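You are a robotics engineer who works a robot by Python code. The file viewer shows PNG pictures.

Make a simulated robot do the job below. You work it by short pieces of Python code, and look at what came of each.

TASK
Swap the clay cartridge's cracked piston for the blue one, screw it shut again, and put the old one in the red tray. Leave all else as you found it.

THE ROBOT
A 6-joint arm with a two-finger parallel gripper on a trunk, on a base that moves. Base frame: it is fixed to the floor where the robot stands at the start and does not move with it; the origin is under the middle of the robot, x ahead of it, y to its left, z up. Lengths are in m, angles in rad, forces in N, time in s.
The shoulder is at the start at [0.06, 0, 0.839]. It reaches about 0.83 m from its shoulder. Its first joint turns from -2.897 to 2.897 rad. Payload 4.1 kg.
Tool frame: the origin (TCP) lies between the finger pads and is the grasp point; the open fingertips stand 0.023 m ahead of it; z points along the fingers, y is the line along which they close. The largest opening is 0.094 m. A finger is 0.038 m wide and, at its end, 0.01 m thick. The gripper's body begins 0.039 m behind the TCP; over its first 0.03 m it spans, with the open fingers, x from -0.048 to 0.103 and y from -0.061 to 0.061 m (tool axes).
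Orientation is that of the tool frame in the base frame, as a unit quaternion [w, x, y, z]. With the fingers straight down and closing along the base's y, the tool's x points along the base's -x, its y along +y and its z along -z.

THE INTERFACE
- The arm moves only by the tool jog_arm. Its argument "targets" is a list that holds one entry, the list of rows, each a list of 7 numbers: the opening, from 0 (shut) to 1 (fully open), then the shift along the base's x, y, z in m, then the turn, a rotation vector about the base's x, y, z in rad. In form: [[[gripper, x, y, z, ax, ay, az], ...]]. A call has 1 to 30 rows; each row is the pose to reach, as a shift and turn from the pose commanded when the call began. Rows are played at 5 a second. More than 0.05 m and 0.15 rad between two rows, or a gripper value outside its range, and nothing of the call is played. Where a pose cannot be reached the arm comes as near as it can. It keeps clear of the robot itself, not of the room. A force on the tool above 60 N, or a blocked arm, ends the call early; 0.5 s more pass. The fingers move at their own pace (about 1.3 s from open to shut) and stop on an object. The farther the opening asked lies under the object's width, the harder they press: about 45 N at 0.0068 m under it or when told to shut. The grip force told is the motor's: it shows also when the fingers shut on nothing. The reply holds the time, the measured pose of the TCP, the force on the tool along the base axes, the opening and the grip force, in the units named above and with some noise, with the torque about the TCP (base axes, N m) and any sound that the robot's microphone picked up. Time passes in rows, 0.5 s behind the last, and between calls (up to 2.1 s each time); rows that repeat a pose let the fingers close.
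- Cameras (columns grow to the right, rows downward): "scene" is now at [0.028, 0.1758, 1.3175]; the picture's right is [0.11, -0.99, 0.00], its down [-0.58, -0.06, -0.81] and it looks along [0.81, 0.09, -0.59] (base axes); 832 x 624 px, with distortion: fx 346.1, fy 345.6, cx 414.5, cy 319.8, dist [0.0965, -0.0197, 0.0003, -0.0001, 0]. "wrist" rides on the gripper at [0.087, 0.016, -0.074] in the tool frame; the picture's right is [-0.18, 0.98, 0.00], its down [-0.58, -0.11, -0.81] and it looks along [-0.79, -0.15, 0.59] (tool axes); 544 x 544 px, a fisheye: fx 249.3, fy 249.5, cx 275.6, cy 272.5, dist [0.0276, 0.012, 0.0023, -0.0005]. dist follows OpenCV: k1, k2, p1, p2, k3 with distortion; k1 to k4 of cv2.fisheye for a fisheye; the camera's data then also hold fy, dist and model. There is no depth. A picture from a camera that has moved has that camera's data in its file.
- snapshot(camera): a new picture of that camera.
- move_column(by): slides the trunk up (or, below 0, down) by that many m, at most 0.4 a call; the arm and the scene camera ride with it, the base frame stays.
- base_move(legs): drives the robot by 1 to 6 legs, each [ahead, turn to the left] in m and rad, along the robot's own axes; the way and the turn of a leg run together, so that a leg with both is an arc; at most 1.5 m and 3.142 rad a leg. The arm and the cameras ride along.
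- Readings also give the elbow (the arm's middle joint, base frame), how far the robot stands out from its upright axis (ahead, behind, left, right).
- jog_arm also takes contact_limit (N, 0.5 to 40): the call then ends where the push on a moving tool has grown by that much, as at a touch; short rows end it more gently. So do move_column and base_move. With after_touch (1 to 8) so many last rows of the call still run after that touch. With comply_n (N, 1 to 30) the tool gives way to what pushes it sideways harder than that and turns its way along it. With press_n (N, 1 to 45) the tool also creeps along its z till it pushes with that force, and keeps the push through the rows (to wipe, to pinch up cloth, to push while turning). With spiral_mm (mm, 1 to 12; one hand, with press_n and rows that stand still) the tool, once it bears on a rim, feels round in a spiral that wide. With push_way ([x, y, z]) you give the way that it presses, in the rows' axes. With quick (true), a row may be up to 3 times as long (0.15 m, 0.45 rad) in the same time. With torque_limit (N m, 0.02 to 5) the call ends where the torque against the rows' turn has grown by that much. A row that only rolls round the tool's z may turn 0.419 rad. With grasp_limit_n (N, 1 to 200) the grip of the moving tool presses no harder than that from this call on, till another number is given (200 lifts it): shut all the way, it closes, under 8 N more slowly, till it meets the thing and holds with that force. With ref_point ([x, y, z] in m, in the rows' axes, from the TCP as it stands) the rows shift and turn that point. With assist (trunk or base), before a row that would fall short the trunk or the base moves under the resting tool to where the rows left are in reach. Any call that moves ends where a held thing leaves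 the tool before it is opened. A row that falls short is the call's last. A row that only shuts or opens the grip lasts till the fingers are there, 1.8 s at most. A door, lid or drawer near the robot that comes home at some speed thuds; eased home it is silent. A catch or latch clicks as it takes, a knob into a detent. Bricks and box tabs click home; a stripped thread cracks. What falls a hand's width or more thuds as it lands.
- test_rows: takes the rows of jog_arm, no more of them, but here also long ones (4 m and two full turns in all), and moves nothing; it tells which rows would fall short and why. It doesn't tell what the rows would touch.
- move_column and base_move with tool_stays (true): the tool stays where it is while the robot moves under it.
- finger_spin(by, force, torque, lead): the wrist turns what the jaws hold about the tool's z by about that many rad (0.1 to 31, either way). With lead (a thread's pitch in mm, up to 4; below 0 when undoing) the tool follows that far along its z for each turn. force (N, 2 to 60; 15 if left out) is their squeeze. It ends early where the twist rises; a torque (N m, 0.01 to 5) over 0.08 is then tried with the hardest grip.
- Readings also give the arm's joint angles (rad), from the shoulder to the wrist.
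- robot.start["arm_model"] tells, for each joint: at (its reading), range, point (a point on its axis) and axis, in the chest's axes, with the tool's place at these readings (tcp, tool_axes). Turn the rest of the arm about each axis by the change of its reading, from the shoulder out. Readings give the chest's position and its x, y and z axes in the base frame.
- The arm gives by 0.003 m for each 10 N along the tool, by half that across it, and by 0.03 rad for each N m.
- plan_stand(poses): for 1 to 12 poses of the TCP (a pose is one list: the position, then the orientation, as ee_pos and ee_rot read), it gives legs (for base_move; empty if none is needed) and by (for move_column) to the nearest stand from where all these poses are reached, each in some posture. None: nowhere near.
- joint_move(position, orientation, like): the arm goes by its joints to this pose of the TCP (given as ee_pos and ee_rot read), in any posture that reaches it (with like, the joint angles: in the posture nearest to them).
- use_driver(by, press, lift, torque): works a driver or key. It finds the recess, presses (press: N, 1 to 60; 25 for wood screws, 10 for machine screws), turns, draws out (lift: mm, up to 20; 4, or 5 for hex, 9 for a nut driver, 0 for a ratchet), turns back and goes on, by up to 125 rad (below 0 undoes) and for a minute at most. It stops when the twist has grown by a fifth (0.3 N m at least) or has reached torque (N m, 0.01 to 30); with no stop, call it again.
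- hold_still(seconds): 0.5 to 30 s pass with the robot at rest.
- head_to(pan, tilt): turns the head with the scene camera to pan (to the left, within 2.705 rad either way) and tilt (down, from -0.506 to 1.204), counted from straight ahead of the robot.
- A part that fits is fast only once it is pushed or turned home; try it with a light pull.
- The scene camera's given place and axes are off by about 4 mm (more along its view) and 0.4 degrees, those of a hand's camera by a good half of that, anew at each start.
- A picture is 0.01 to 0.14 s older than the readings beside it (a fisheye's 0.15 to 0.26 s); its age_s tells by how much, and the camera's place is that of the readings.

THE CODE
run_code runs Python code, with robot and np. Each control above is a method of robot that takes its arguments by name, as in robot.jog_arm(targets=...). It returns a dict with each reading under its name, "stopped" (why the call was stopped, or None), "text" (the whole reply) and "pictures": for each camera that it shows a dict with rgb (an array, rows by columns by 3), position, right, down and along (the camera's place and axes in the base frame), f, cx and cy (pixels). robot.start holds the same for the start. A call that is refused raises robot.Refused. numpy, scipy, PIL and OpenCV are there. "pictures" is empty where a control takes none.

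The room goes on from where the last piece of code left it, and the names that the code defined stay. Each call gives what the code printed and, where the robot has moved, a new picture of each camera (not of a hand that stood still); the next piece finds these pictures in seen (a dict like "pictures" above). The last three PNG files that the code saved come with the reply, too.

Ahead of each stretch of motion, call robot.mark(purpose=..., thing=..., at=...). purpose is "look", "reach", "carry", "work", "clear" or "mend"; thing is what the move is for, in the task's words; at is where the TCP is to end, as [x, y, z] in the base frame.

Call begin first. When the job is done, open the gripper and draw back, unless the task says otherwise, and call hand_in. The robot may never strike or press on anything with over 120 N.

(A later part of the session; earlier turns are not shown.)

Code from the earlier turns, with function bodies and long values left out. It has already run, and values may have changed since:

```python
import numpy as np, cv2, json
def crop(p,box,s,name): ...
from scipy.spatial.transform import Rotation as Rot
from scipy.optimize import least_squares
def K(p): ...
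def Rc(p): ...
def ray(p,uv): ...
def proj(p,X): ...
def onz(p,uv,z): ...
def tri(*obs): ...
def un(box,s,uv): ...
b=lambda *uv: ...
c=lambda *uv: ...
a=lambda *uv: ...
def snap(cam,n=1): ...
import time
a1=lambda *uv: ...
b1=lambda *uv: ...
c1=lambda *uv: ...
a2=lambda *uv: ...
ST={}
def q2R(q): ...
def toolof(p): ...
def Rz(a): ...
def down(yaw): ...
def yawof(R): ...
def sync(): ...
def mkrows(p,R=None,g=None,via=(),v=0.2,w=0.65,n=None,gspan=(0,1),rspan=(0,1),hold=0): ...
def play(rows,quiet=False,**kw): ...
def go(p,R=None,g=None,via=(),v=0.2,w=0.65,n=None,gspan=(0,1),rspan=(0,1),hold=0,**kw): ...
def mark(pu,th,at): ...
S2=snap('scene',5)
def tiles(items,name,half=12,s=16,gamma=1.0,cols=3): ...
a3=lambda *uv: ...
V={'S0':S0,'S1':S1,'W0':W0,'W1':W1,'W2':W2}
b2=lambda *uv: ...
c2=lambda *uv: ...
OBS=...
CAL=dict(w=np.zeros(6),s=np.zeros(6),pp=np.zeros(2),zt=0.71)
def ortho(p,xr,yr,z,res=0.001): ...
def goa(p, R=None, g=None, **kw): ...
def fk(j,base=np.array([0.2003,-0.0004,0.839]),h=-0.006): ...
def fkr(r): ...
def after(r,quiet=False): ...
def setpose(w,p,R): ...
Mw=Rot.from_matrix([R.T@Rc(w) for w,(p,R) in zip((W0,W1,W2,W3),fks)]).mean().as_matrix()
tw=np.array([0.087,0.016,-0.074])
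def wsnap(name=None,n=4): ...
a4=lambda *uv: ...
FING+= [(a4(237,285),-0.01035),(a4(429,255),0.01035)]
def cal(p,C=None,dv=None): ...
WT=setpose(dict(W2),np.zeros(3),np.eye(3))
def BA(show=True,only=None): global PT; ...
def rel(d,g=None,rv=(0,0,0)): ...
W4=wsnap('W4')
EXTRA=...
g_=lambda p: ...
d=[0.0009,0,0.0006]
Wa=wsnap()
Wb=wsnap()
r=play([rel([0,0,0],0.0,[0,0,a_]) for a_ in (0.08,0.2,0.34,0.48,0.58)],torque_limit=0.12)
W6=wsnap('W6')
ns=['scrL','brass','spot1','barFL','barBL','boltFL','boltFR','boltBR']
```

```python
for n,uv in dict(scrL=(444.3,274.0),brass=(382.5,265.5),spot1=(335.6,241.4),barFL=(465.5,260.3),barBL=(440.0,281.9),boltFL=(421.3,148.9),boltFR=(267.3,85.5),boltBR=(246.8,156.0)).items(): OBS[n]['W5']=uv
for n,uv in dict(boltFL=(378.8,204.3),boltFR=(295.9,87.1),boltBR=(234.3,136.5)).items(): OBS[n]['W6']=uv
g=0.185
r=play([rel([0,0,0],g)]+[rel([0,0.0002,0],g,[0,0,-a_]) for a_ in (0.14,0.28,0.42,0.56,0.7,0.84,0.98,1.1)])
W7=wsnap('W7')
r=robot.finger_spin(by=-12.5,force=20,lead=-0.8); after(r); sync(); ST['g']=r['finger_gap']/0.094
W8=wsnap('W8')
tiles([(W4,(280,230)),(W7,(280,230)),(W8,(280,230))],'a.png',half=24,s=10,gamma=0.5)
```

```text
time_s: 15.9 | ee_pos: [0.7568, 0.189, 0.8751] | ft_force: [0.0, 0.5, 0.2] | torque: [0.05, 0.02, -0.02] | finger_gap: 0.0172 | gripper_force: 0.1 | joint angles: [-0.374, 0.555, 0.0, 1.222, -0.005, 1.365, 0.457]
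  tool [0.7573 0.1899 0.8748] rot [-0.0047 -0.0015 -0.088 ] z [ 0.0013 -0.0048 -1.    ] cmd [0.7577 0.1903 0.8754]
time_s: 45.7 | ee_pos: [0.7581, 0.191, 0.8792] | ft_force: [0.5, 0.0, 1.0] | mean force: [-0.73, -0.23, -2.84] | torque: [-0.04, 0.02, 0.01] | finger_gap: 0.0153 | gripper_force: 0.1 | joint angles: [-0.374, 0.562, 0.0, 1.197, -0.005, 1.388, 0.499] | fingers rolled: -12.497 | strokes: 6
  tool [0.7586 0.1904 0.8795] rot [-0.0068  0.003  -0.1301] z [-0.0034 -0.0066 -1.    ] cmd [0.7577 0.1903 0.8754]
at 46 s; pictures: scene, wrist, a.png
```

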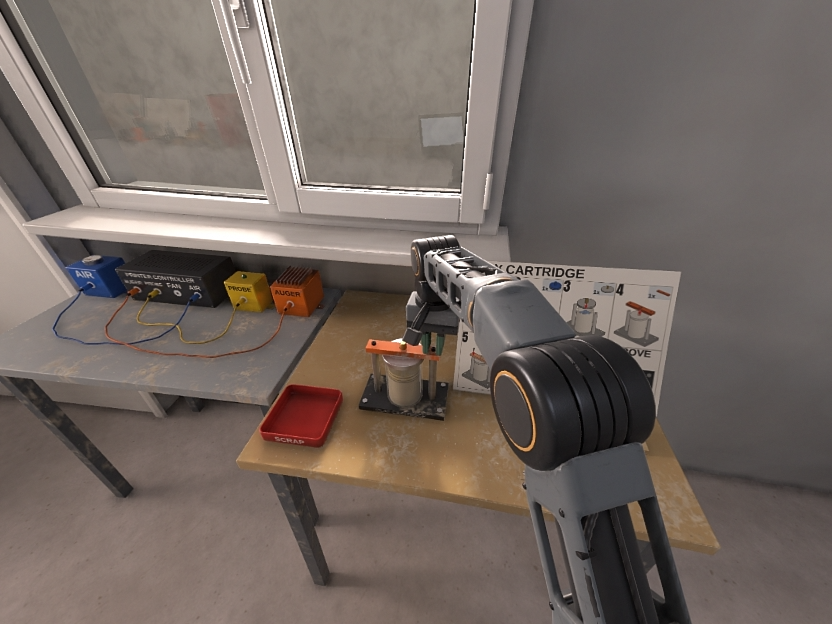

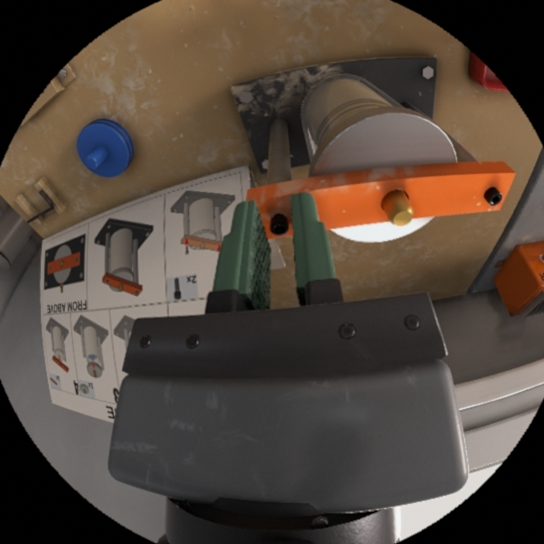

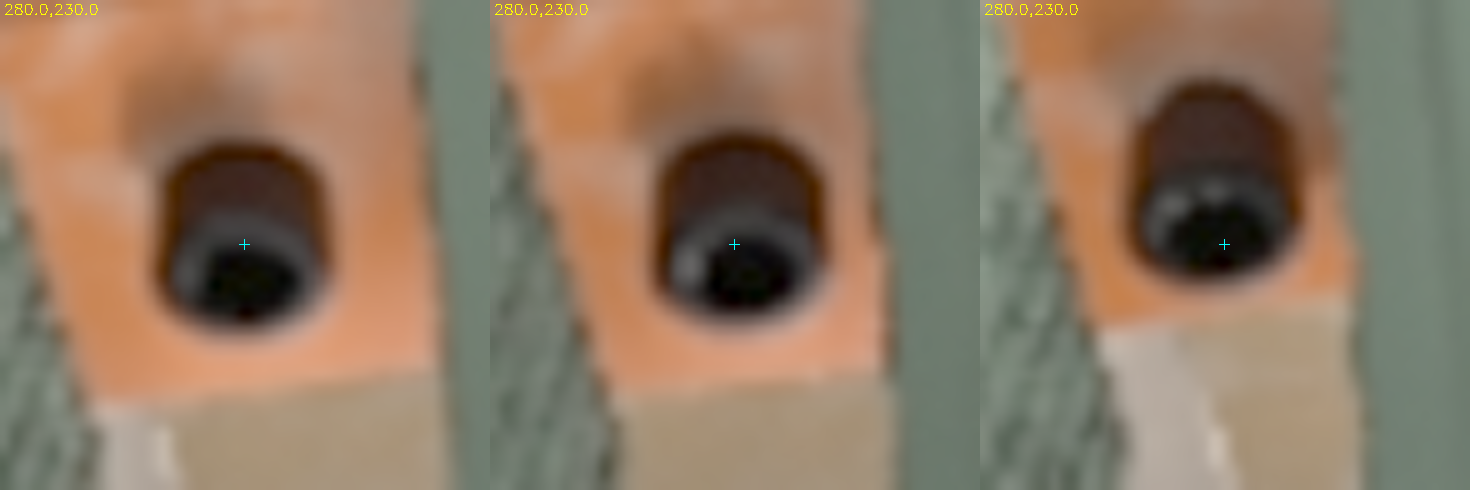

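```python
GRIP={'W5':'scrR','W6':'scrR'}
def BA(show=True,only=None):
    names=[n for n in OBS if len(OBS[n])>1]; X0=np.array([PT[n] if n in PT else tri(*[(cal(V[k]),np.array(uv)) for k,uv in OBS[n].items()])[0] for n in names])
    vs=[k for k in V if any(k in OBS[n] for n in names)]; o=18+6*len(vs)
    byv={k:([i for i,n in enumerate(names) if k in OBS[n]],np.array([OBS[n][k] for n in names if k in OBS[n]])) for k in vs}
    sv=np.array([[.0015]*3+[.002]*3 if k[0]=='S' or k=='W0' else [.0009]*3+[.002]*3 for k in vs])
    tb=[i for i,n in enumerate(names) if n.startswith('t_')]
    def un_(x): return dict(w=x[:6],s=x[6:12],pp=x[12:14],zt=x[14])
    def f(x):
        C=un_(x); X=x[o:].reshape(-1,3); D=x[18:o].reshape(-1,6); cv={k:cal(V[k],C,d) for k,d in zip(vs,D)}; res=[(D/sv).ravel()]
        for k,(ii,uv) in byv.items():
            e=(proj(cv[k],X[ii]).reshape(-1,2)-uv)/0.3; res.append((e/(1+(e**2).sum(1)/4)[:,None]**0.25).ravel())
        res.append(((proj(cal(WT,C),[[x[15],y+np.sign(y)*x[17],x[16]] for uv,y in FING])-np.array([uv for uv,y in FING]))/0.5).ravel())
        res.append(np.r_[x[:3]/0.0025,x[3:6]/0.004,x[6:9]/0.005,x[9:12]/0.007,x[12:14]/0.5,(x[14]-0.70)/0.03,(x[15]-0.019)/0.001,(x[16]-0.023)/0.0005,x[17]/0.001])
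        res.append((X[tb,2]-x[14])/0.0001)
        P=dict(zip(names,X)); res+= [np.atleast_1d(e(P)) for e in EXTRA]
        res.append([intool(V[k],P[n],D[vs.index(k)])[1]/0.0002 for k,n in GRIP.items()])
        return np.concatenate(res)
    s=least_squares(f,np.r_[CAL['w'],CAL['s'],CAL['pp'],CAL['zt'],0.019,0.023,0.001,np.ravel([V[k].get('dv',np.zeros(6)) for k in vs]),X0.ravel()],x_scale='jac',max_nfev=8)
    CAL.update(un_(s.x)); sd=np.sqrt(np.diag(np.linalg.pinv(s.jac.T@s.jac,1e-15)))
    for k,d in zip(vs,s.x[18:o].reshape(-1,6)): V[k]['dv']=d
    PT.update(zip(names,s.x[o:].reshape(-1,3)))
    if show:
        print(CAL,'fing',s.x[15:18],'rms',np.sqrt(np.mean(s.fun**2)),'sd',sd[:6]); print('cam shift in tool',Mw@CAL['w'][:3]); print({k:np.round(V[k]['dv']*1000,1).tolist() for k in vs})
        for i,n in enumerate(names):
            if (only is None and not n.startswith('t_')) or (only and n in only): print(n,PT[n],sd[o+3*i:o+3+3*i],'max',max(round(float(np.linalg.norm(proj(cal(V[k]),PT[n])-uv)),1) for k,uv in OBS[n].items()))
def truetool(w,dv=None):
    dv=w.get('dv',np.zeros(6)) if dv is None else dv
    R=Rot.from_rotvec(dv[3:]).as_matrix()@w['tR']; return w['position']+dv[:3]-R@tw,R
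def intool(w,X,dv=None):
    p,R=truetool(w,dv); return (np.array(X)-p)@R
def patch(p,X,h,res):
    n=int(round(h/res)); o=np.arange(-n,n+1)*res; G=np.stack(np.meshgrid(X[0]+o,X[1]+o,indexing='ij'),-1)
    uv=proj(cal(p),np.c_[G.reshape(-1,2),np.full(len(o)**2,X[2])]).reshape(*G.shape).astype(np.float32)
    if 'gray' not in p: p['gray']=np.log(np.asarray(p['rgb'],np.float32)@np.float32([.2,.3,.5])+10)
    im=cv2.remap(p['gray'],uv[...,0],uv[...,1],cv2.INTER_CUBIC)
    return cv2.GaussianBlur(im,(0,0),1.5)-cv2.GaussianBlur(im,(0,0),10)
def match(ref,uvref,new,X,h=0.014,sr=0.006,res=0.0005):
    T=patch(ref,onz(cal(ref),uvref,X[2]),h+sr,res); m=int(round(sr/res)); T=T[m:-m,m:-m]; I=patch(new,X,h+sr,res)
    C=cv2.matchTemplate(I,T,cv2.TM_CCOEFF_NORMED); i,j=np.unravel_index(C.argmax(),C.shape)
    if min(i,j)==0 or max(i,j)==C.shape[0]-1: return None,0
    gq=np.array([C[i+1,j]-C[i-1,j],C[i,j+1]-C[i,j-1]])/2; xy=(C[i+1,j+1]+C[i-1,j-1]-C[i+1,j-1]-C[i-1,j+1])/4
    H=np.array([[C[i+1,j]+C[i-1,j]-2*C[i,j],xy],[xy,C[i,j+1]+C[i,j-1]-2*C[i,j]]]); ev=np.linalg.eigvalsh(-H)
    if ev[0]<0.15*ev[1] or ev[0]<=0: return None,0
    d=(np.array([i,j])-m-np.linalg.solve(H,gq))*res
    return proj(cal(new),X+np.r_[d,0]),C.max()
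def onfree(w,uv):
    return np.hypot(uv[0]-275.6,uv[1]-272.5)<285 and 8<uv[0]<535 and 8<uv[1]<535 and not (100<uv[0]<475 and uv[1]>285)
def track(w,names=None,thr=0.8):
    out={}; cw=cal(w)
    for n in (names or [n for n in PT if n.startswith('t_') or n in FIXED]):
        X=PT[n]
        if not onfree(w,proj(cw,X)): continue
        u=lambda k:(V[k]['position']-X)
        ks=sorted([k for k in OBS[n] if V[k] is not w],key=lambda k:np.linalg.norm(V[k]['position']-w['position']))[:2]
        for k in ks:
            uv,c_=match(V[k],OBS[n][k],w,X,h=0.014 if n.startswith('t_') else 0.007)
            if c_>thr: out[n]=uv; break
    return out
def pnp(w,obs=None,name=None,show=True):
    for it in range(1 if obs else 2):
        ob=obs or track(w); ns=list(ob); X=np.array([PT[n] for n in ns]); U=np.array([ob[n] for n in ns])
        if len(ns)<3: print('pnp: few points',ns); return truetool(w)
        f=lambda d:np.r_[((proj(cal(w,None,d),X)-U)/0.3).ravel(),d/np.array([.0012]*3+[.003]*3)]
        s=least_squares(f,w.get('dv',np.zeros(6)),x_scale=1e-3,loss='soft_l1'); w['dv']=s.x
    e=np.linalg.norm(proj(cal(w),X)-U,axis=1)
    if name:
        V[name]=w
        for n,ee in zip(ns,e):
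            if ee<1.5: OBS[n][name]=ob[n]
    p,R=truetool(w)
    if show: print('pnp',name,len(ns),'med err %.2f'%np.median(e),'dv',np.round(s.x*1000,1),'tool',p,yawof(R))
    return p,R
FIXED=['boltFL','boltFR','boltBR','hole1','hole2']
BA(False)
def bare(x,y):
    ye=y; 
    if x<0.565+0.075*y+0.018 or y<-0.245 or y>0.53: return False
    for (x0,x1,y0,y1) in [(0.68,0.84,0.13,0.38),(0.59,0.78,0.37,0.6),(0.645,0.765,-0.06,0.06),(0.565,0.64,-0.125,0.04),(0.655,0.77,-0.27,-0.11),(0.765,2,-1,0.17)]:
        if x0<x<x1 and y0<y<y1: return False
    return True
def addtable(ref,others,step=0.022):
    cnt=0
    for x in np.arange(0.56,1.0,step):
        for y in np.arange(-0.25,0.53,step):
            n='t_%.3f_%.3f'%(x,y); X=np.array([x,y,CAL['zt']])
            if n in OBS or not bare(x,y): continue
            uv=proj(cal(V[ref]),X)
            if not onfree(V[ref],uv) or not 0.012<patch(V[ref],X,0.014,0.0005).std()<0.07: continue
            ob={ref:uv}
            for k in others:
                if k[0]=='W' and not onfree(V[k],proj(cal(V[k]),X)): continue
                u,c_=match(V[ref],uv,V[k],X)
                if c_>0.82: ob[k]=u
            if len(ob)>=min(3,len(others)+1): OBS[n]=ob; PT[n]=X; cnt+=1
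    print('added',cnt)
CAL['zt']=0.699
addtable('W2',['W1','W3','W4','W5','W6','S1'])
pnp(W7,name='W7');pnp(W8,name='W8')
t=time.time();BA();print(time.time()-t)
def onaxis(w,uv,xy):
    cw=cal(w); s=least_squares(lambda z:proj(cw,[xy[0],xy[1],z[0]])-uv,[0.85]); return s.x[0],s.fun
for w,uv in ((W4,(280.2,233.3)),(W7,(280.9,232.4)),(W8,(279.1,228.7))): print(truetool(w)[0],onaxis(w,np.array(uv),PT['scrR']))
```

```text
added 48
pnp W7 35 med err 0.10 dv [-0.6 -5.2 -0.1 -0.6  1.  55.3] tool [0.7578 0.1893 0.8746] [-0.0053 -0.0006 -0.0326]
pnp W8 45 med err 0.07 dv [ 0.3 -0.6 -1.  -0.2  0.3  2.3] tool [0.7589 0.19   0.8785] [-0.0071  0.0033 -0.1278]
{'w': array([-0.0013, -0.0007,  0.0013,  0.0013, -0.0015,  0.0006]), 's': array([ 0.0004, -0.    , -0.    , -0.0053,  0.0016,  0.0079]), 'pp': array([ 0.0287, -0.5914]), 'zt': np.float64(0.6985170524637434)} fing [0.0178 0.023  0.0011] rms 1.0526946011771001 sd [0.0002 0.0005 0.0007 0.0018 0.002  0.0015]
cam shift in tool [-0.0004 -0.0014  0.0013]
{'S0': [-0.4, 0.1, -0.1, 0.3, 0.5, -0.5], 'S1': [0.4, -0.1, 0.1, 0.1, -0.1, 0.0], 'W0': [-0.3, 0.1, 0.8, 0.1, -0.3, -0.7], 'W1': [0.8, -0.2, 0.3, -0.8, 0.7, -2.1], 'W2': [-0.3, 0.9, -0.2, -0.3, 0.8, 0.0], 'W3': [0.0, 1.1, 2.1, -1.2, -1.4, -3.9], 'W4': [0.1, 0.2, -0.6, 0.2, -1.8, -1.0], 'W5': [-0.4, 1.4, -0.6, -0.1, 1.6, -21.6], 'W6': [-0.6, 0.1, -0.4, 2.3, 3.8, -15.2], 'W7': [0.0, -3.8, -0.2, -2.1, 0.9, 46.5], 'W8': [0.4, 0.3, -1.0, -0.5, -0.2, -2.3]}
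hole1 [ 0.603  -0.0206  0.7114] [0.0009 0.0007 0.0007] max 0.2
hole2 [ 0.5998 -0.0646  0.7114] [0.001  0.0008 0.0008] max 0.2
keyend [ 0.7151 -0.2394  0.7165] [0.0013 0.0012 0.001 ] max 0.4
keytip [ 0.6919 -0.1446  0.7151] [0.0011 0.001  0.0009] max 0.5
pistontop [0.7037 0.0006 0.7412] [0.0009 0.0007 0.0007] max 1.1
bolt1 [0.6056 0.0098 0.703 ] [0.0009 0.0006 0.0008] max 0.4
bolt2 [ 0.5974 -0.0945  0.7025] [0.0012 0.0009 0.0014] max 0.3
scrL [0.7688 0.3141 0.8562] [0.0008 0.0006 0.0004] max 0.8
scrR [0.7594 0.1899 0.8561] [0.0007 0.0004 0.0004] max 0.6
brass [0.7643 0.2522 0.8634] [0.0008 0.0005 0.0005] max 1.1
boltFL [0.7338 0.3375 0.7165] [0.0008 0.0007 0.0007] max 3.0
boltFR [0.7215 0.1715 0.7165] [0.0008 0.0004 0.0006] max 0.5
barFR [0.744  0.177  0.8513] [0.0008 0.0004 0.0004] max 0.9
barBR [0.7722 0.1752 0.8513] [0.0008 0.0004 0.0004] max 0.6
barFL [0.7554 0.3287 0.8513] [0.0008 0.0007 0.0004] max 0.5
barBL [0.7837 0.327  0.8515] [0.0009 0.0007 0.0004] max 0.4
spot1 [0.7639 0.2238 0.8511] [0.0008 0.0004 0.0004] max 0.9
spot2 [0.7526 0.2426 0.8512] [0.0008 0.0005 0.0006] max 0.1
spot3 [0.7755 0.3072 0.8514] [0.0009 0.0007 0.0005] max 0.1
boltBR [0.7951 0.166  0.7166] [0.0009 0.0005 0.0007] max 1.4
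2.248849391937256
[0.7571 0.1903 0.8744] (np.float64(0.856152239681856), array([-0.3303,  0.0032]))
[0.7583 0.1899 0.8746] (np.float64(0.8568989643792488), array([-0.9243,  0.005 ]))
[0.7589 0.1904 0.8786] (np.float64(0.8586804705522809), array([-0.2544, -0.0001]))
at 46 s; pictures: none, as the robot has not moved
```

```python
def cal(p,C=None,dv=None):
    C=CAL if C is None else C
    if p.get('cal'): return p
    dv=p.get('dv',np.zeros(6)) if dv is None else dv
    d=C['w'] if p['model']=='fisheye' else C['s']; R=Rc(p); q=dict(p); o=p.get('tp',p['position']); D=Rot.from_rotvec(dv[3:]).as_matrix()
    q['position']=o+dv[:3]+D@(p['position']+R@d[:3]-o); R=D@R@Rot.from_rotvec(d[3:]).as_matrix()
    q['right'],q['down'],q['along']=R.T; q['cx']=p['cx']+C['pp'][0]; q['cy']=p['cy']+C['pp'][1]; q['cal']=True
    return q
def truetool(w,dv=None):
    dv=w.get('dv',np.zeros(6)) if dv is None else dv
    return w['tp']+dv[:3],Rot.from_rotvec(dv[3:]).as_matrix()@w['tR']
for k,a_ in (('W5',-0.024),('W6',-0.017),('W7',0.054)):
    setpose(V[k],V[k]['tp'],Rz(a_)@V[k]['tR']); V[k]['dv']=np.zeros(6)
def spin(**kw):
    r=robot.finger_spin(**kw); after(r); sync(); ST['g']=r['finger_gap']/0.094 if r['gripper_force']<2 else 0.0; return r
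r=play([rel([0.0003,-0.0003,-0.002],0.13,[0.004,-0.002,0])])
r=spin(by=-31,force=20,lead=-0.8)
W9=wsnap(); pnp(W9,name='W9')
tiles([(W4,(280,230)),(W8,(280,230)),(W9,(280,230))],'a.png',half=24,s=10,gamma=0.5)
```

```text
time_s: 46.4 | ee_pos: [0.7575, 0.1893, 0.876] | ft_force: [0.0, 0.2, -0.1] | torque: [0.02, 0.0, 0.02] | finger_gap: 0.0126 | gripper_force: 0.0 | joint angles: [-0.372, 0.562, 0.0, 1.206, -0.005, 1.381, 0.499]
  tool [0.7584 0.1892 0.8764] rot [-0.0076  0.0048 -0.132 ] z [-0.0053 -0.0073 -1.    ] cmd [0.7589 0.1901 0.8775]
time_s: 84.4 | ee_pos: [0.7574, 0.1902, 0.8844] | ft_force: [-0.3, 0.1, 0.2] | torque: [0.02, 0.02, -0.01] | finger_gap: 0.0087 | gripper_force: 27.2 | joint angles: [-0.374, 0.56, 0.0, 1.187, -0.009, 1.403, -2.66] | fingers rolled: -18.85 | strokes: 7 | stopped: it has come off its thread and is still held
  tool [0.7581 0.1895 0.8839] rot [0.0063 0.0176 3.0295] z [-0.0048 -0.0114 -0.9999] cmd [0.7589 0.1901 0.8775]
pnp W9 35 med err 0.08 dv [ 2.7 -0.3  0.  -0.  -3.8 -0.6] tool [0.7608 0.1891 0.884 ] [0.0004 0.0173 3.0289]
at 84 s; pictures: scene, wrist, a.png
```

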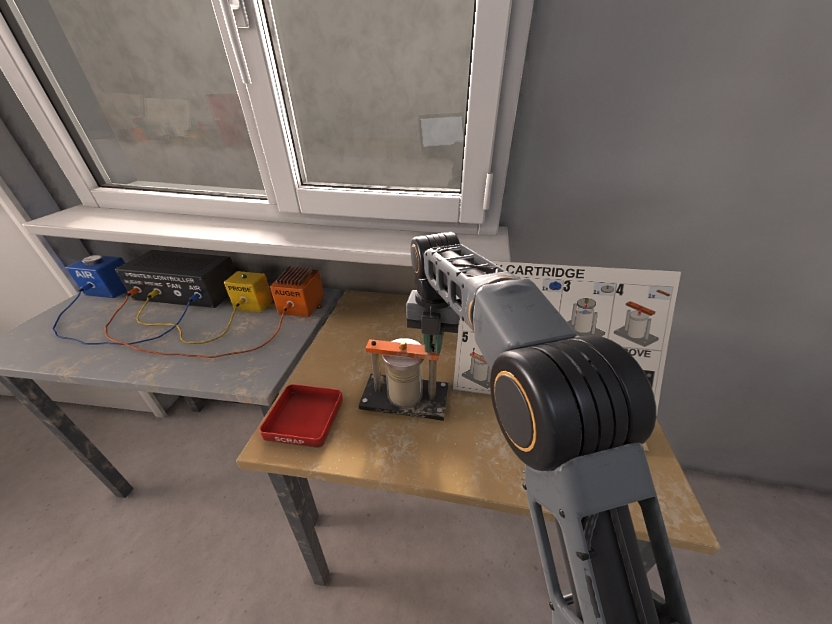

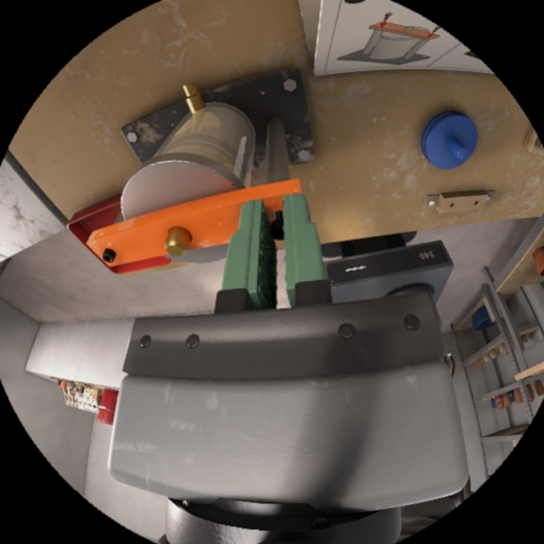

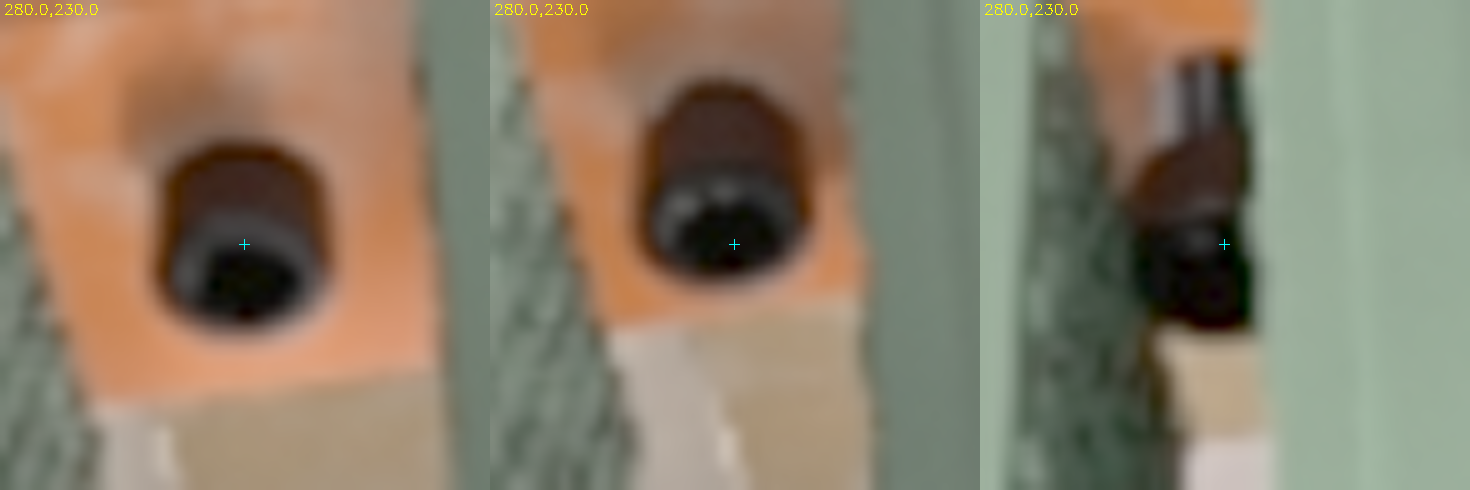

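```python
ns=['scrL','brass','spot1','barBR','barBL','boltBR','hole1','hole2']
tiles([(W9,proj(cal(W9),PT[n])) for n in ns],'b.png',gamma=0.6,cols=4,half=10)
print([n for n in OBS if 'W9' in OBS[n] and n[:2]!='t_'])
for n in FIXED: print(n,{k:np.round(proj(cal(V[k]),PT[n])-uv,1).tolist() for k,uv in OBS[n].items() if k in('W7','W8','W9')})
BA(only=['scrR','scrL','brass','hole1','hole2','pistontop'])
S3=snap('scene',4)
print(cv2.phaseCorrelate(np.asarray(S2['rgb'],np.float32)[262:326,600:696].mean(2),np.asarray(S3['rgb'],np.float32)[262:326,600:696].mean(2)))
crop(W9,(60,60,330,290),4,'a.png')
```

```text
['hole1', 'hole2', 'boltFR', 'boltBR']
boltFL {'W7': [-0.3, 0.6], 'W8': [-0.2, -0.3]}
boltFR {'W7': [-0.1, 0.3], 'W8': [-0.4, -0.0], 'W9': [0.4, 0.4]}
boltBR {'W9': [-0.0, -0.0]}
hole1 {'W9': [0.2, -0.5]}
hole2 {'W9': [0.0, 0.1]}
{'w': array([-0.0012, -0.0012,  0.0003,  0.0013, -0.0035,  0.0006]), 's': array([ 0.0007, -0.0001, -0.0004, -0.0071,  0.0008,  0.0068]), 'pp': array([-0.0412, -0.3527]), 'zt': np.float64(0.6988063859449123)} fing [0.0188 0.0231 0.0012] rms 0.4457376741257909 sd [0.0002 0.0004 0.0005 0.0016 0.002  0.0014]
cam shift in tool [ 0.0007 -0.0011  0.0012]
{'S0': [-0.4, 0.1, 0.0, 0.3, 0.5, -0.6], 'S1': [0.4, -0.1, 0.0, 0.1, 0.1, 0.2], 'W0': [0.2, 0.3, 1.0, 0.1, -0.7, 0.0], 'W1': [1.1, -0.5, 0.3, -0.6, 0.6, 0.7], 'W2': [-0.5, 0.7, -0.4, -0.0, 1.1, 3.2], 'W3': [-0.1, 0.5, 2.2, -0.8, -1.0, -0.6], 'W4': [0.1, -0.1, -0.5, 0.6, -1.5, 2.3], 'W5': [-0.5, 0.1, -0.7, -0.9, 0.5, 1.8], 'W6': [-0.7, 0.1, -0.6, 1.1, 1.7, -11.6], 'W7': [0.1, -0.3, -0.2, -0.3, -0.1, 0.1], 'W8': [0.1, -0.2, -1.0, -0.2, -0.2, 1.0], 'W9': [0.2, -0.3, 0.0, -0.3, -1.1, 2.0]}
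hole1 [ 0.6018 -0.0206  0.7119] [0.0007 0.0006 0.0006] max 0.4
hole2 [ 0.5987 -0.0647  0.7119] [0.0008 0.0007 0.0006] max 0.3
pistontop [0.7025 0.0006 0.7414] [0.0006 0.0006 0.0007] max 1.1
scrL [0.7671 0.314  0.8562] [0.0006 0.0006 0.0004] max 0.9
scrR [0.7581 0.1899 0.8562] [0.0005 0.0003 0.0004] max 0.6
brass [0.7626 0.252  0.8635] [0.0006 0.0004 0.0005] max 1.1
((-0.004261046471341956, 0.01839670167230878), 0.9929484717625504)
at 84 s; pictures: b.png, a.png
```

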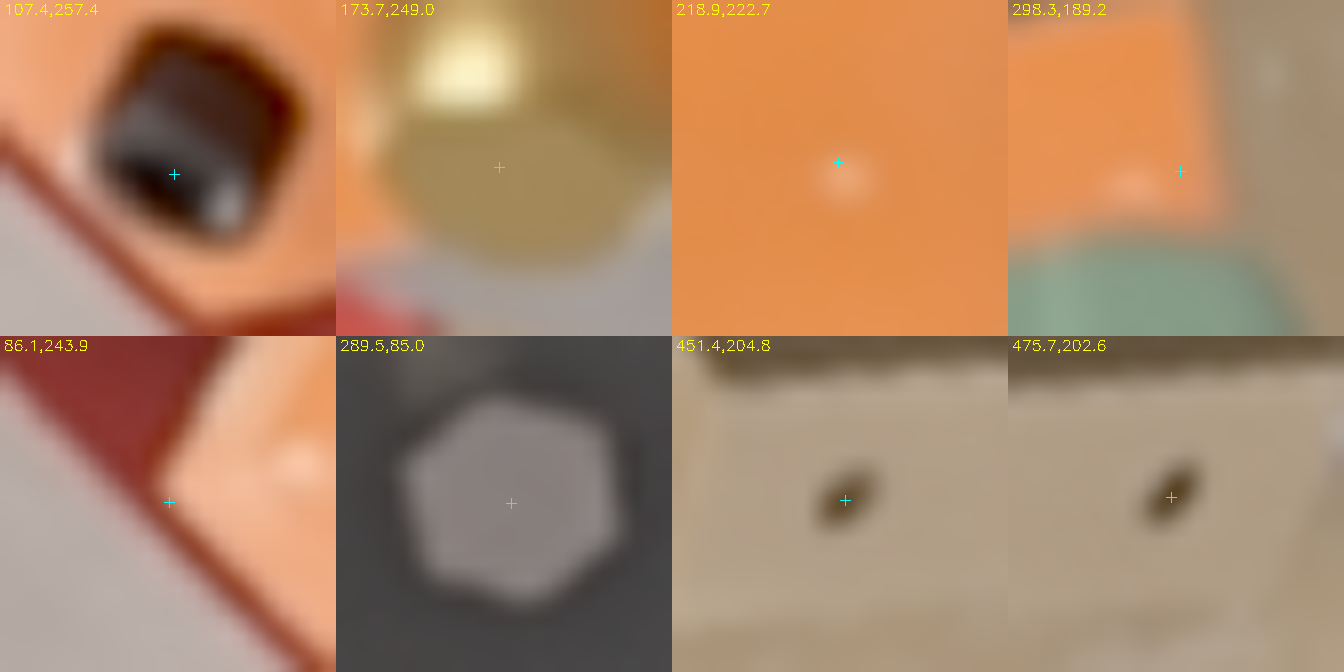

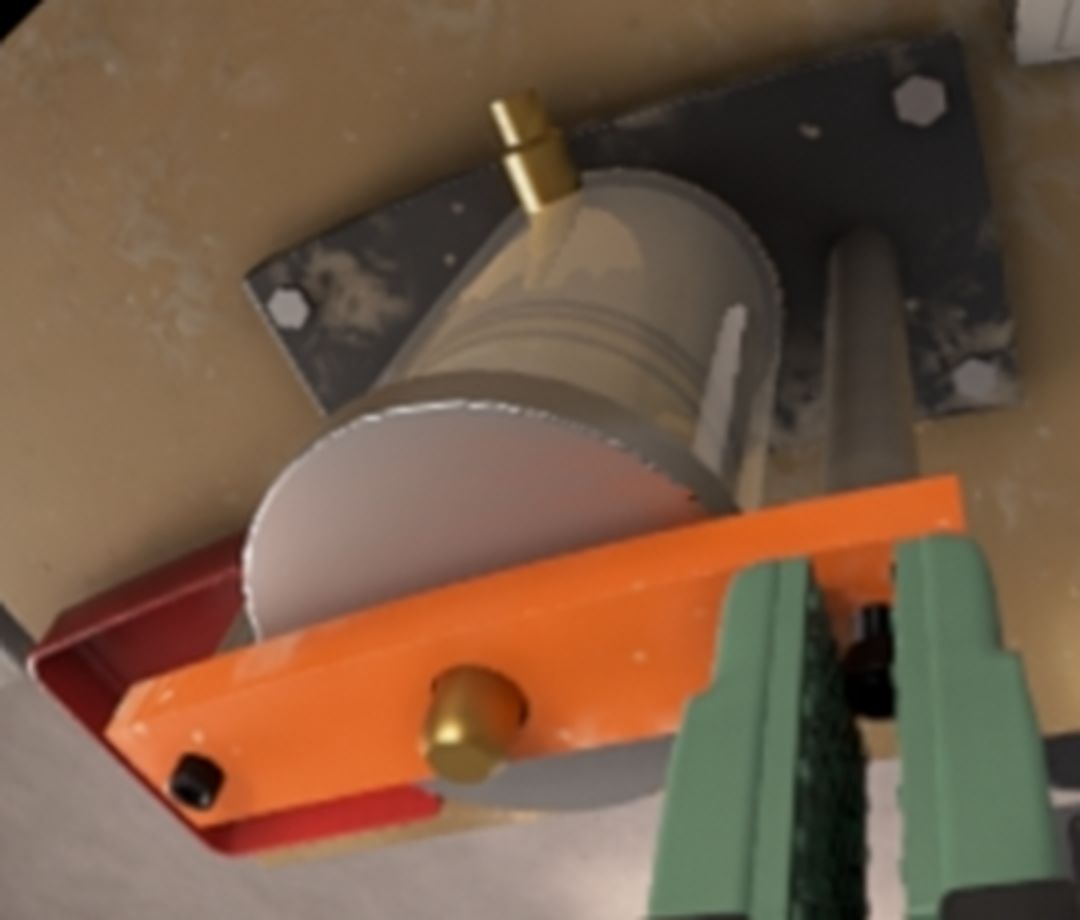

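```python
for n,uv in dict(spot1=(219.2,223.7),barBL=(85.0,243.0)).items(): OBS[n]['W9']=uv
ST['cp'],ST['cR']=truetool(W9); p0=ST['cp'].copy()
h2=PT['hole2']; tgt=np.array([h2[0],h2[1],0.712+0.023+0.020+0.012])
mark('carry','right screw',[h2[0],h2[1],0.742])
rows=mkrows(tgt,down(1.5),0.0,via=[p0+[0,-0.0002,0.018],p0+[0,-0.0004,0.045],[0.66,0.09,0.92],tgt+[0,0,0.07]],n=20,rspan=(0.08,0.97),hold=1)
print(np.array(rows)[:6], np.abs(np.diff(np.array(rows),axis=0)).max(0))
r=play(rows)
W10=wsnap(); pnp(W10,name='W10')
crop(W10,(230,150,330,260),10,'a.png')
```

```text
[[ 0.      0.     -0.      0.0029  0.     -0.     -0.    ]
 [ 0.     -0.     -0.0001  0.0116  0.     -0.     -0.    ]
 [ 0.      0.     -0.0003  0.0261  0.     -0.     -0.    ]
 [ 0.     -0.008  -0.0084  0.0395  0.0002 -0.0004 -0.0567]
 [ 0.     -0.026  -0.0265  0.0416  0.0007 -0.0013 -0.164 ]
 [ 0.     -0.0448 -0.0454  0.0409  0.0012 -0.0021 -0.2758]] [0.     0.0188 0.0222 0.0216 0.0005 0.0009 0.1117]
time_s: 88.8 | ee_pos: [0.5975, -0.0631, 0.7665] | ft_force: [0.3, -0.6, -0.1] | torque: [0.0, 0.02, 0.0] | finger_gap: 0.0087 | gripper_force: 27.6 | joint angles: [0.176, 0.115, 0.0, 2.201, 0.002, 0.827, -1.684]
  tool [ 0.5983 -0.0627  0.7663] rot [ 0.0024 -0.0003  1.5007] z [-0.0013  0.0018 -1.    ] cmd [ 0.5987 -0.0647  0.767 ]
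pnp W10 15 med err 0.22 dv [ 0.8 -1.5  1.1 -1.7  3.9  1.3] tool [ 0.5991 -0.0642  0.7674] [0.0039 0.0042 1.5021]
at 89 s; pictures: scene, wrist, a.png
```

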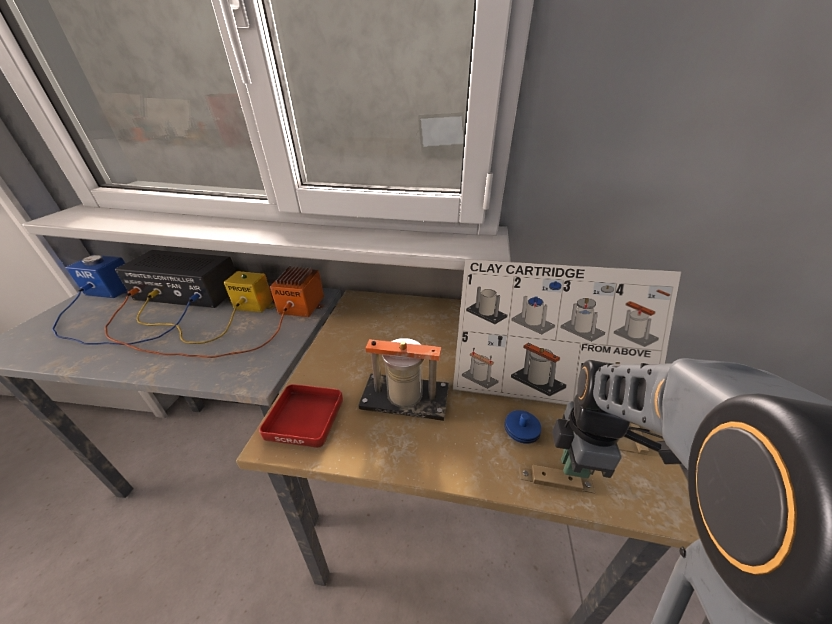

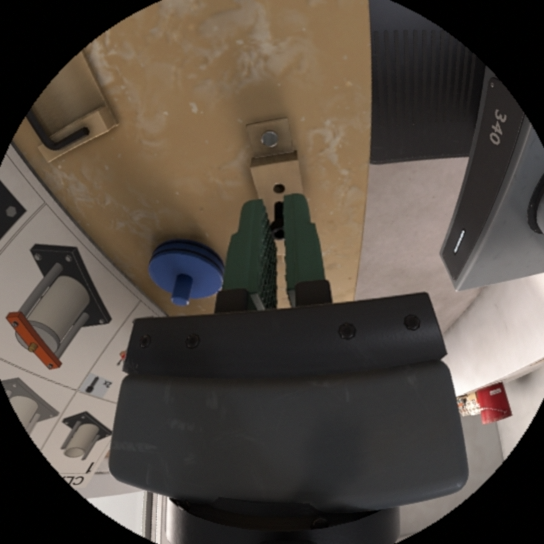

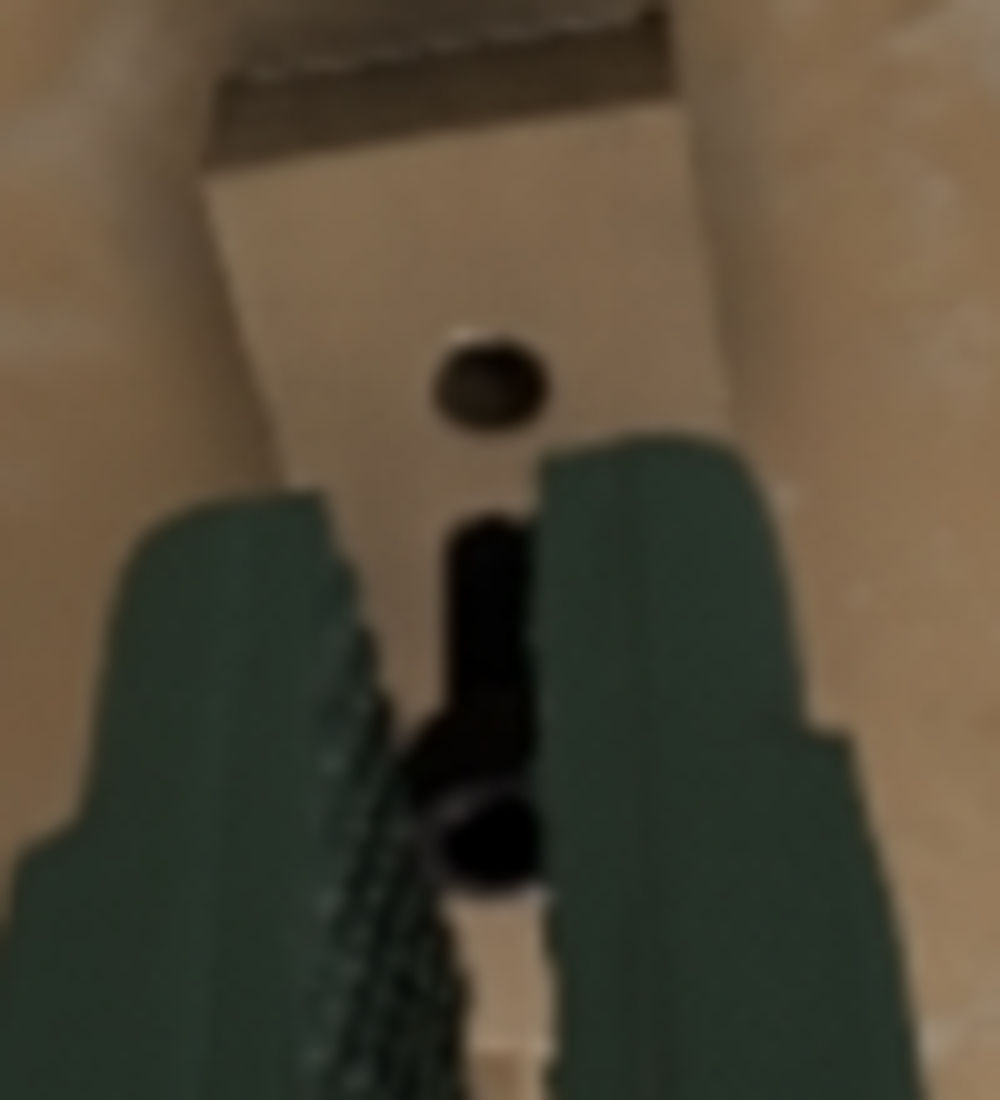

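```python
d5=lambda *uv:un((230,150),10,uv)
OBS['hole2']['W10']=d5(491,386); OBS['bolt2']['W10']=(269.5,139.0)
addtable('W10',['W1'],step=0.018)
BA(only=['hole1','hole2'])
def circ(c,r,ax=(0,0,1),n=40):
    ax=np.array(ax,float);ax/=np.linalg.norm(ax);u=np.cross(ax,[1,0.1,0]);u/=np.linalg.norm(u);v=np.cross(ax,u);t=np.linspace(0,2*np.pi,n,endpoint=False)
    return np.array(c)+r*(np.outer(np.cos(t),u)+np.outer(np.sin(t),v))
def ontoolx(uv,x=0):
    c_=cal(WT); d=ray(c_,uv); return c_['position']+d*(x-c_['position'][0])/d[0]
print('axis in tool at W9',intool(W9,[*PT['scrR'][:2],0.865]))
print('head',ontoolx(d5(492,838)),'tip',ontoolx(d5(491,548)),'hole',intool(W10,PT['hole2']),truetool(W10)[0])
hd=ontoolx(d5(492,838))
ov=proj(cal(WT),np.vstack([circ(hd,0.00425),circ(hd+[0,0,0.005],0.00425),circ(hd+[0,0,0.023],0.0025)]))
tiles([(W10,(279,212),np.vstack([ov,proj(cal(W10),circ(PT['hole2'],0.0033))]))],'a.png',half=34,s=14,gamma=0.5,cols=1)
```

```text
added 24
{'w': array([-0.0013, -0.0012,  0.0003,  0.002 , -0.0042,  0.0017]), 's': array([ 0.0006,  0.    , -0.0004, -0.007 ,  0.0006,  0.008 ]), 'pp': array([-0.1596, -0.3535]), 'zt': np.float64(0.6988274677698656)} fing [0.0189 0.0231 0.0012] rms 0.43486827623816104 sd [0.0002 0.0004 0.0005 0.0014 0.0018 0.0012]
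cam shift in tool [ 0.0007 -0.0011  0.0011]
{'S0': [-0.4, 0.1, 0.0, 0.3, 0.5, -0.5], 'S1': [0.4, -0.1, -0.0, 0.1, 0.1, 0.1], 'W0': [0.3, 0.5, 0.9, 0.2, -0.7, 0.3], 'W1': [1.1, -0.4, -0.0, -0.3, 0.6, 0.7], 'W2': [-0.4, 0.7, -0.4, -0.0, 1.0, 2.9], 'W3': [-0.1, 0.5, 2.2, -0.9, -1.0, -0.9], 'W4': [0.1, -0.0, -0.5, 0.5, -1.5, 2.0], 'W5': [-0.4, 0.2, -0.8, -0.8, 0.3, 1.5], 'W6': [-0.6, 0.3, -0.6, 1.3, 1.6, -11.8], 'W7': [0.1, -0.3, -0.2, -0.4, -0.2, -0.1], 'W8': [0.1, -0.2, -1.0, -0.4, -0.2, 0.7], 'W9': [-0.2, -0.1, -0.2, 0.3, -0.8, 2.0], 'W10': [0.2, -0.8, 0.8, -1.2, 1.0, 1.0]}
hole1 [ 0.6015 -0.0202  0.7116] [0.0006 0.0005 0.0005] max 0.5
hole2 [ 0.5984 -0.0645  0.7115] [0.0006 0.0006 0.0005] max 0.4
axis in tool at W9 [ 0.0001 -0.0008  0.0187]
head [ 0.     -0.0005  0.0171] tip [ 0.     -0.0004  0.0408] hole [ 0.001  -0.0001  0.0555] [ 0.5986 -0.0635  0.767 ]
at 89 s; pictures: a.png
```

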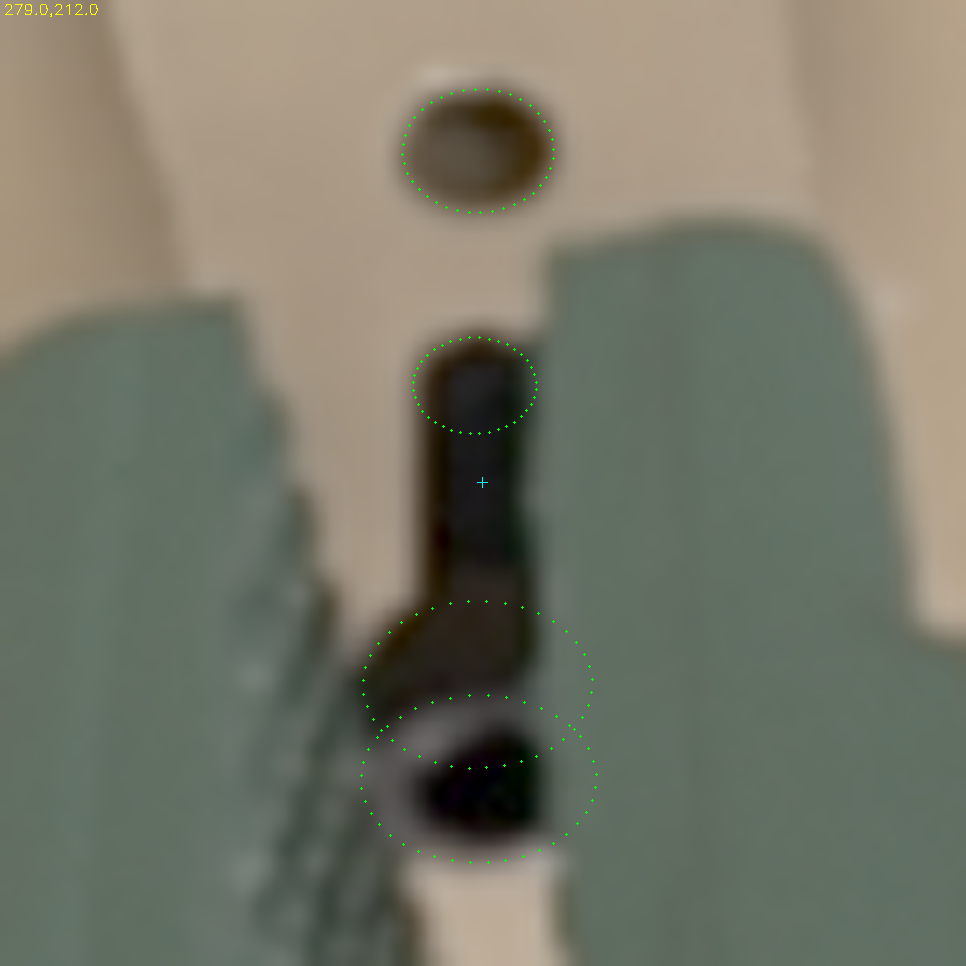

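```python
def descend(dxy,zs,lim=2.5,rv=(0,0,0),nlat=2,**kw):
    rows=[rel([dxy[0]*min(1,(i+1)/nlat),dxy[1]*min(1,(i+1)/nlat),-z],None,np.array(rv)*min(1,(i+1)/nlat)) for i,z in enumerate(zs)]
    return play(rows,contact_limit=lim,**kw)
r=descend([-0.0004,-0.001],np.array([4,8,11.5,14,16,18,21,23.5,25,26,27,28,29,30])/1000)
W11=wsnap(); pnp(W11,name='W11')
print(intool(W11,PT['hole2']))
tiles([(W11,(279,212),np.vstack([ov,proj(cal(W11),circ(PT['hole2'],0.0033))]))],'a.png',half=34,s=14,gamma=0.5,cols=1)
```

```text
time_s: 91.7 | ee_pos: [0.5984, -0.065, 0.7411] | ft_force: [-0.1, -0.1, -0.7] | torque: [-0.02, 0.06, -0.01] | finger_gap: 0.0087 | gripper_force: 27.4 | joint angles: [0.182, 0.171, 0.0, 2.224, 0.002, 0.747, -1.689] | stopped in row 12: the force on the tool changed by as much as was asked; the commanded pose now lies on the row's line, as far along as the tool got
  tool [ 0.5983 -0.0648  0.7409] rot [ 0.0014 -0.0009  1.4996] z [-0.0003  0.0015 -1.    ] cmd [ 0.5983 -0.0657  0.737 ]
  STOP: stopped in row 12: the force on the tool changed by as much as was asked; the commanded pose now lies on the row's line, as far along as the tool got
pnp W11 37 med err 0.12 dv [ 0.1 -0.6 -0.9 -1.6  1.8  2.4] tool [ 0.5985 -0.0654  0.7401] [0.0015 0.0018 1.502 ]
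[-0.0009  0.0001  0.0285]
at 92 s; pictures: scene, wrist, a.png
```

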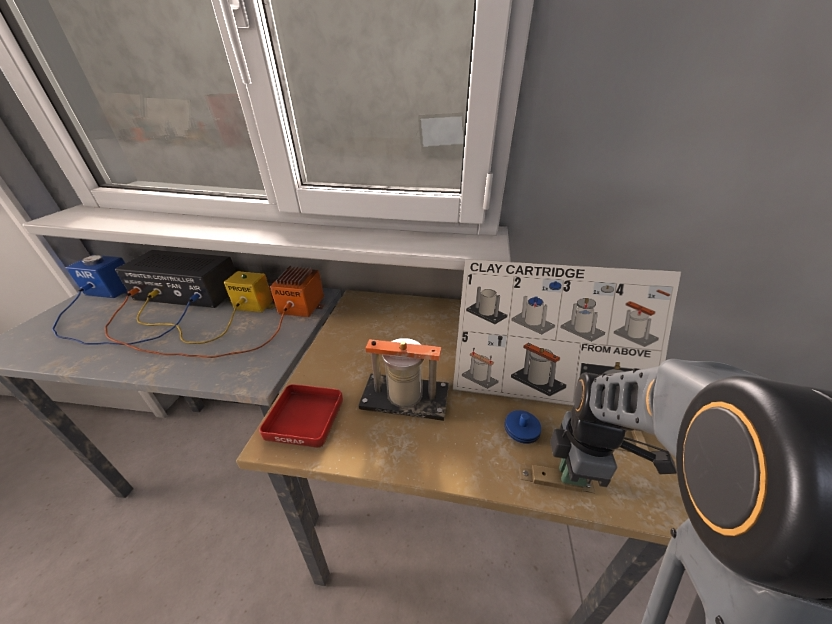

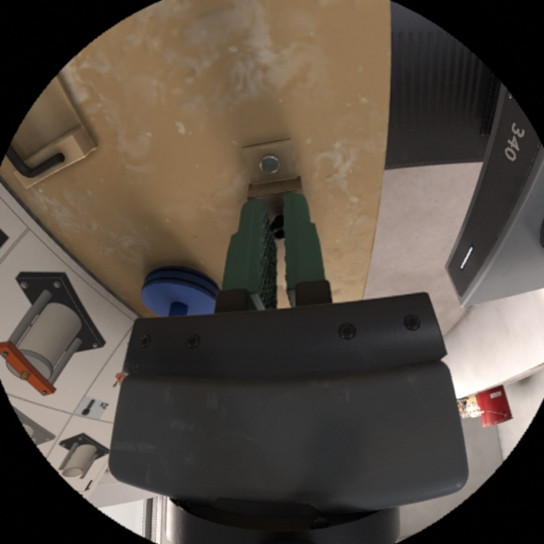

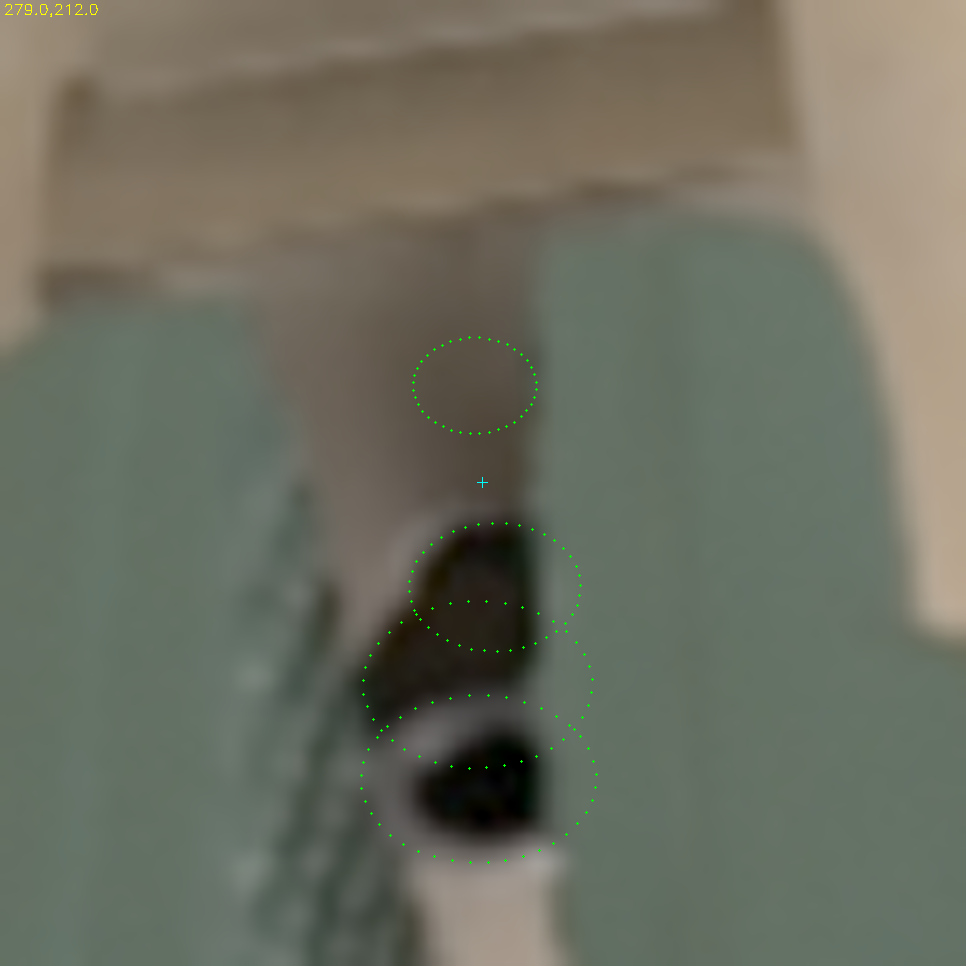

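```python
ST['cp'],ST['cR']=np.array([0.5983,-0.0657,0.7405]),down(1.5)
mark('clear','right screw',[0.598,-0.065,0.76])
r=play([rel([0,0.0004,0],0.2)],quiet=True)
p0=ST['cp'].copy(); sL=PT['scrL']; tgt=np.array([sL[0],sL[1],0.8845])
mark('reach','left screw',[sL[0],sL[1],0.875])
r=go(tgt,down(-0.5),0.2,via=[p0+[0,0,0.03],p0+[0,0.0,0.07],[0.68,0.2,0.94],tgt+[0,0,0.045]],rspan=(0.05,0.95),n=22,hold=1)
W12=wsnap(); pnp(W12,name='W12')
print(intool(W12,PT['scrL']))
tiles([(W12,proj(cal(W12),PT[n])) for n in ['scrL','brass','barFL','barFR','barBR','spot1']],'b.png',gamma=0.6)
```

```text
time_s: 97.4 | ee_pos: [0.7646, 0.316, 0.8845] | ft_force: [0.6, -0.2, -0.5] | torque: [0.0, 0.01, 0.05] | finger_gap: 0.0186 | gripper_force: 0.0 | joint angles: [-0.565, 0.874, 0.0, 0.654, 0.0, 1.616, 1.059]
  tool [0.7666 0.3159 0.8852] rot [-0.0019  0.0017 -0.5   ] z [-0.0021 -0.0014 -1.    ] cmd [0.7673 0.3141 0.8845]
pnp W12 55 med err 0.13 dv [-0.1  0.3 -0.7  0.6  0.9  1.5] tool [0.7664 0.3162 0.8844] [-0.0015  0.0027 -0.4985]
[-0.0018 -0.0014  0.0282]
at 97 s; pictures: scene, wrist, b.png
```

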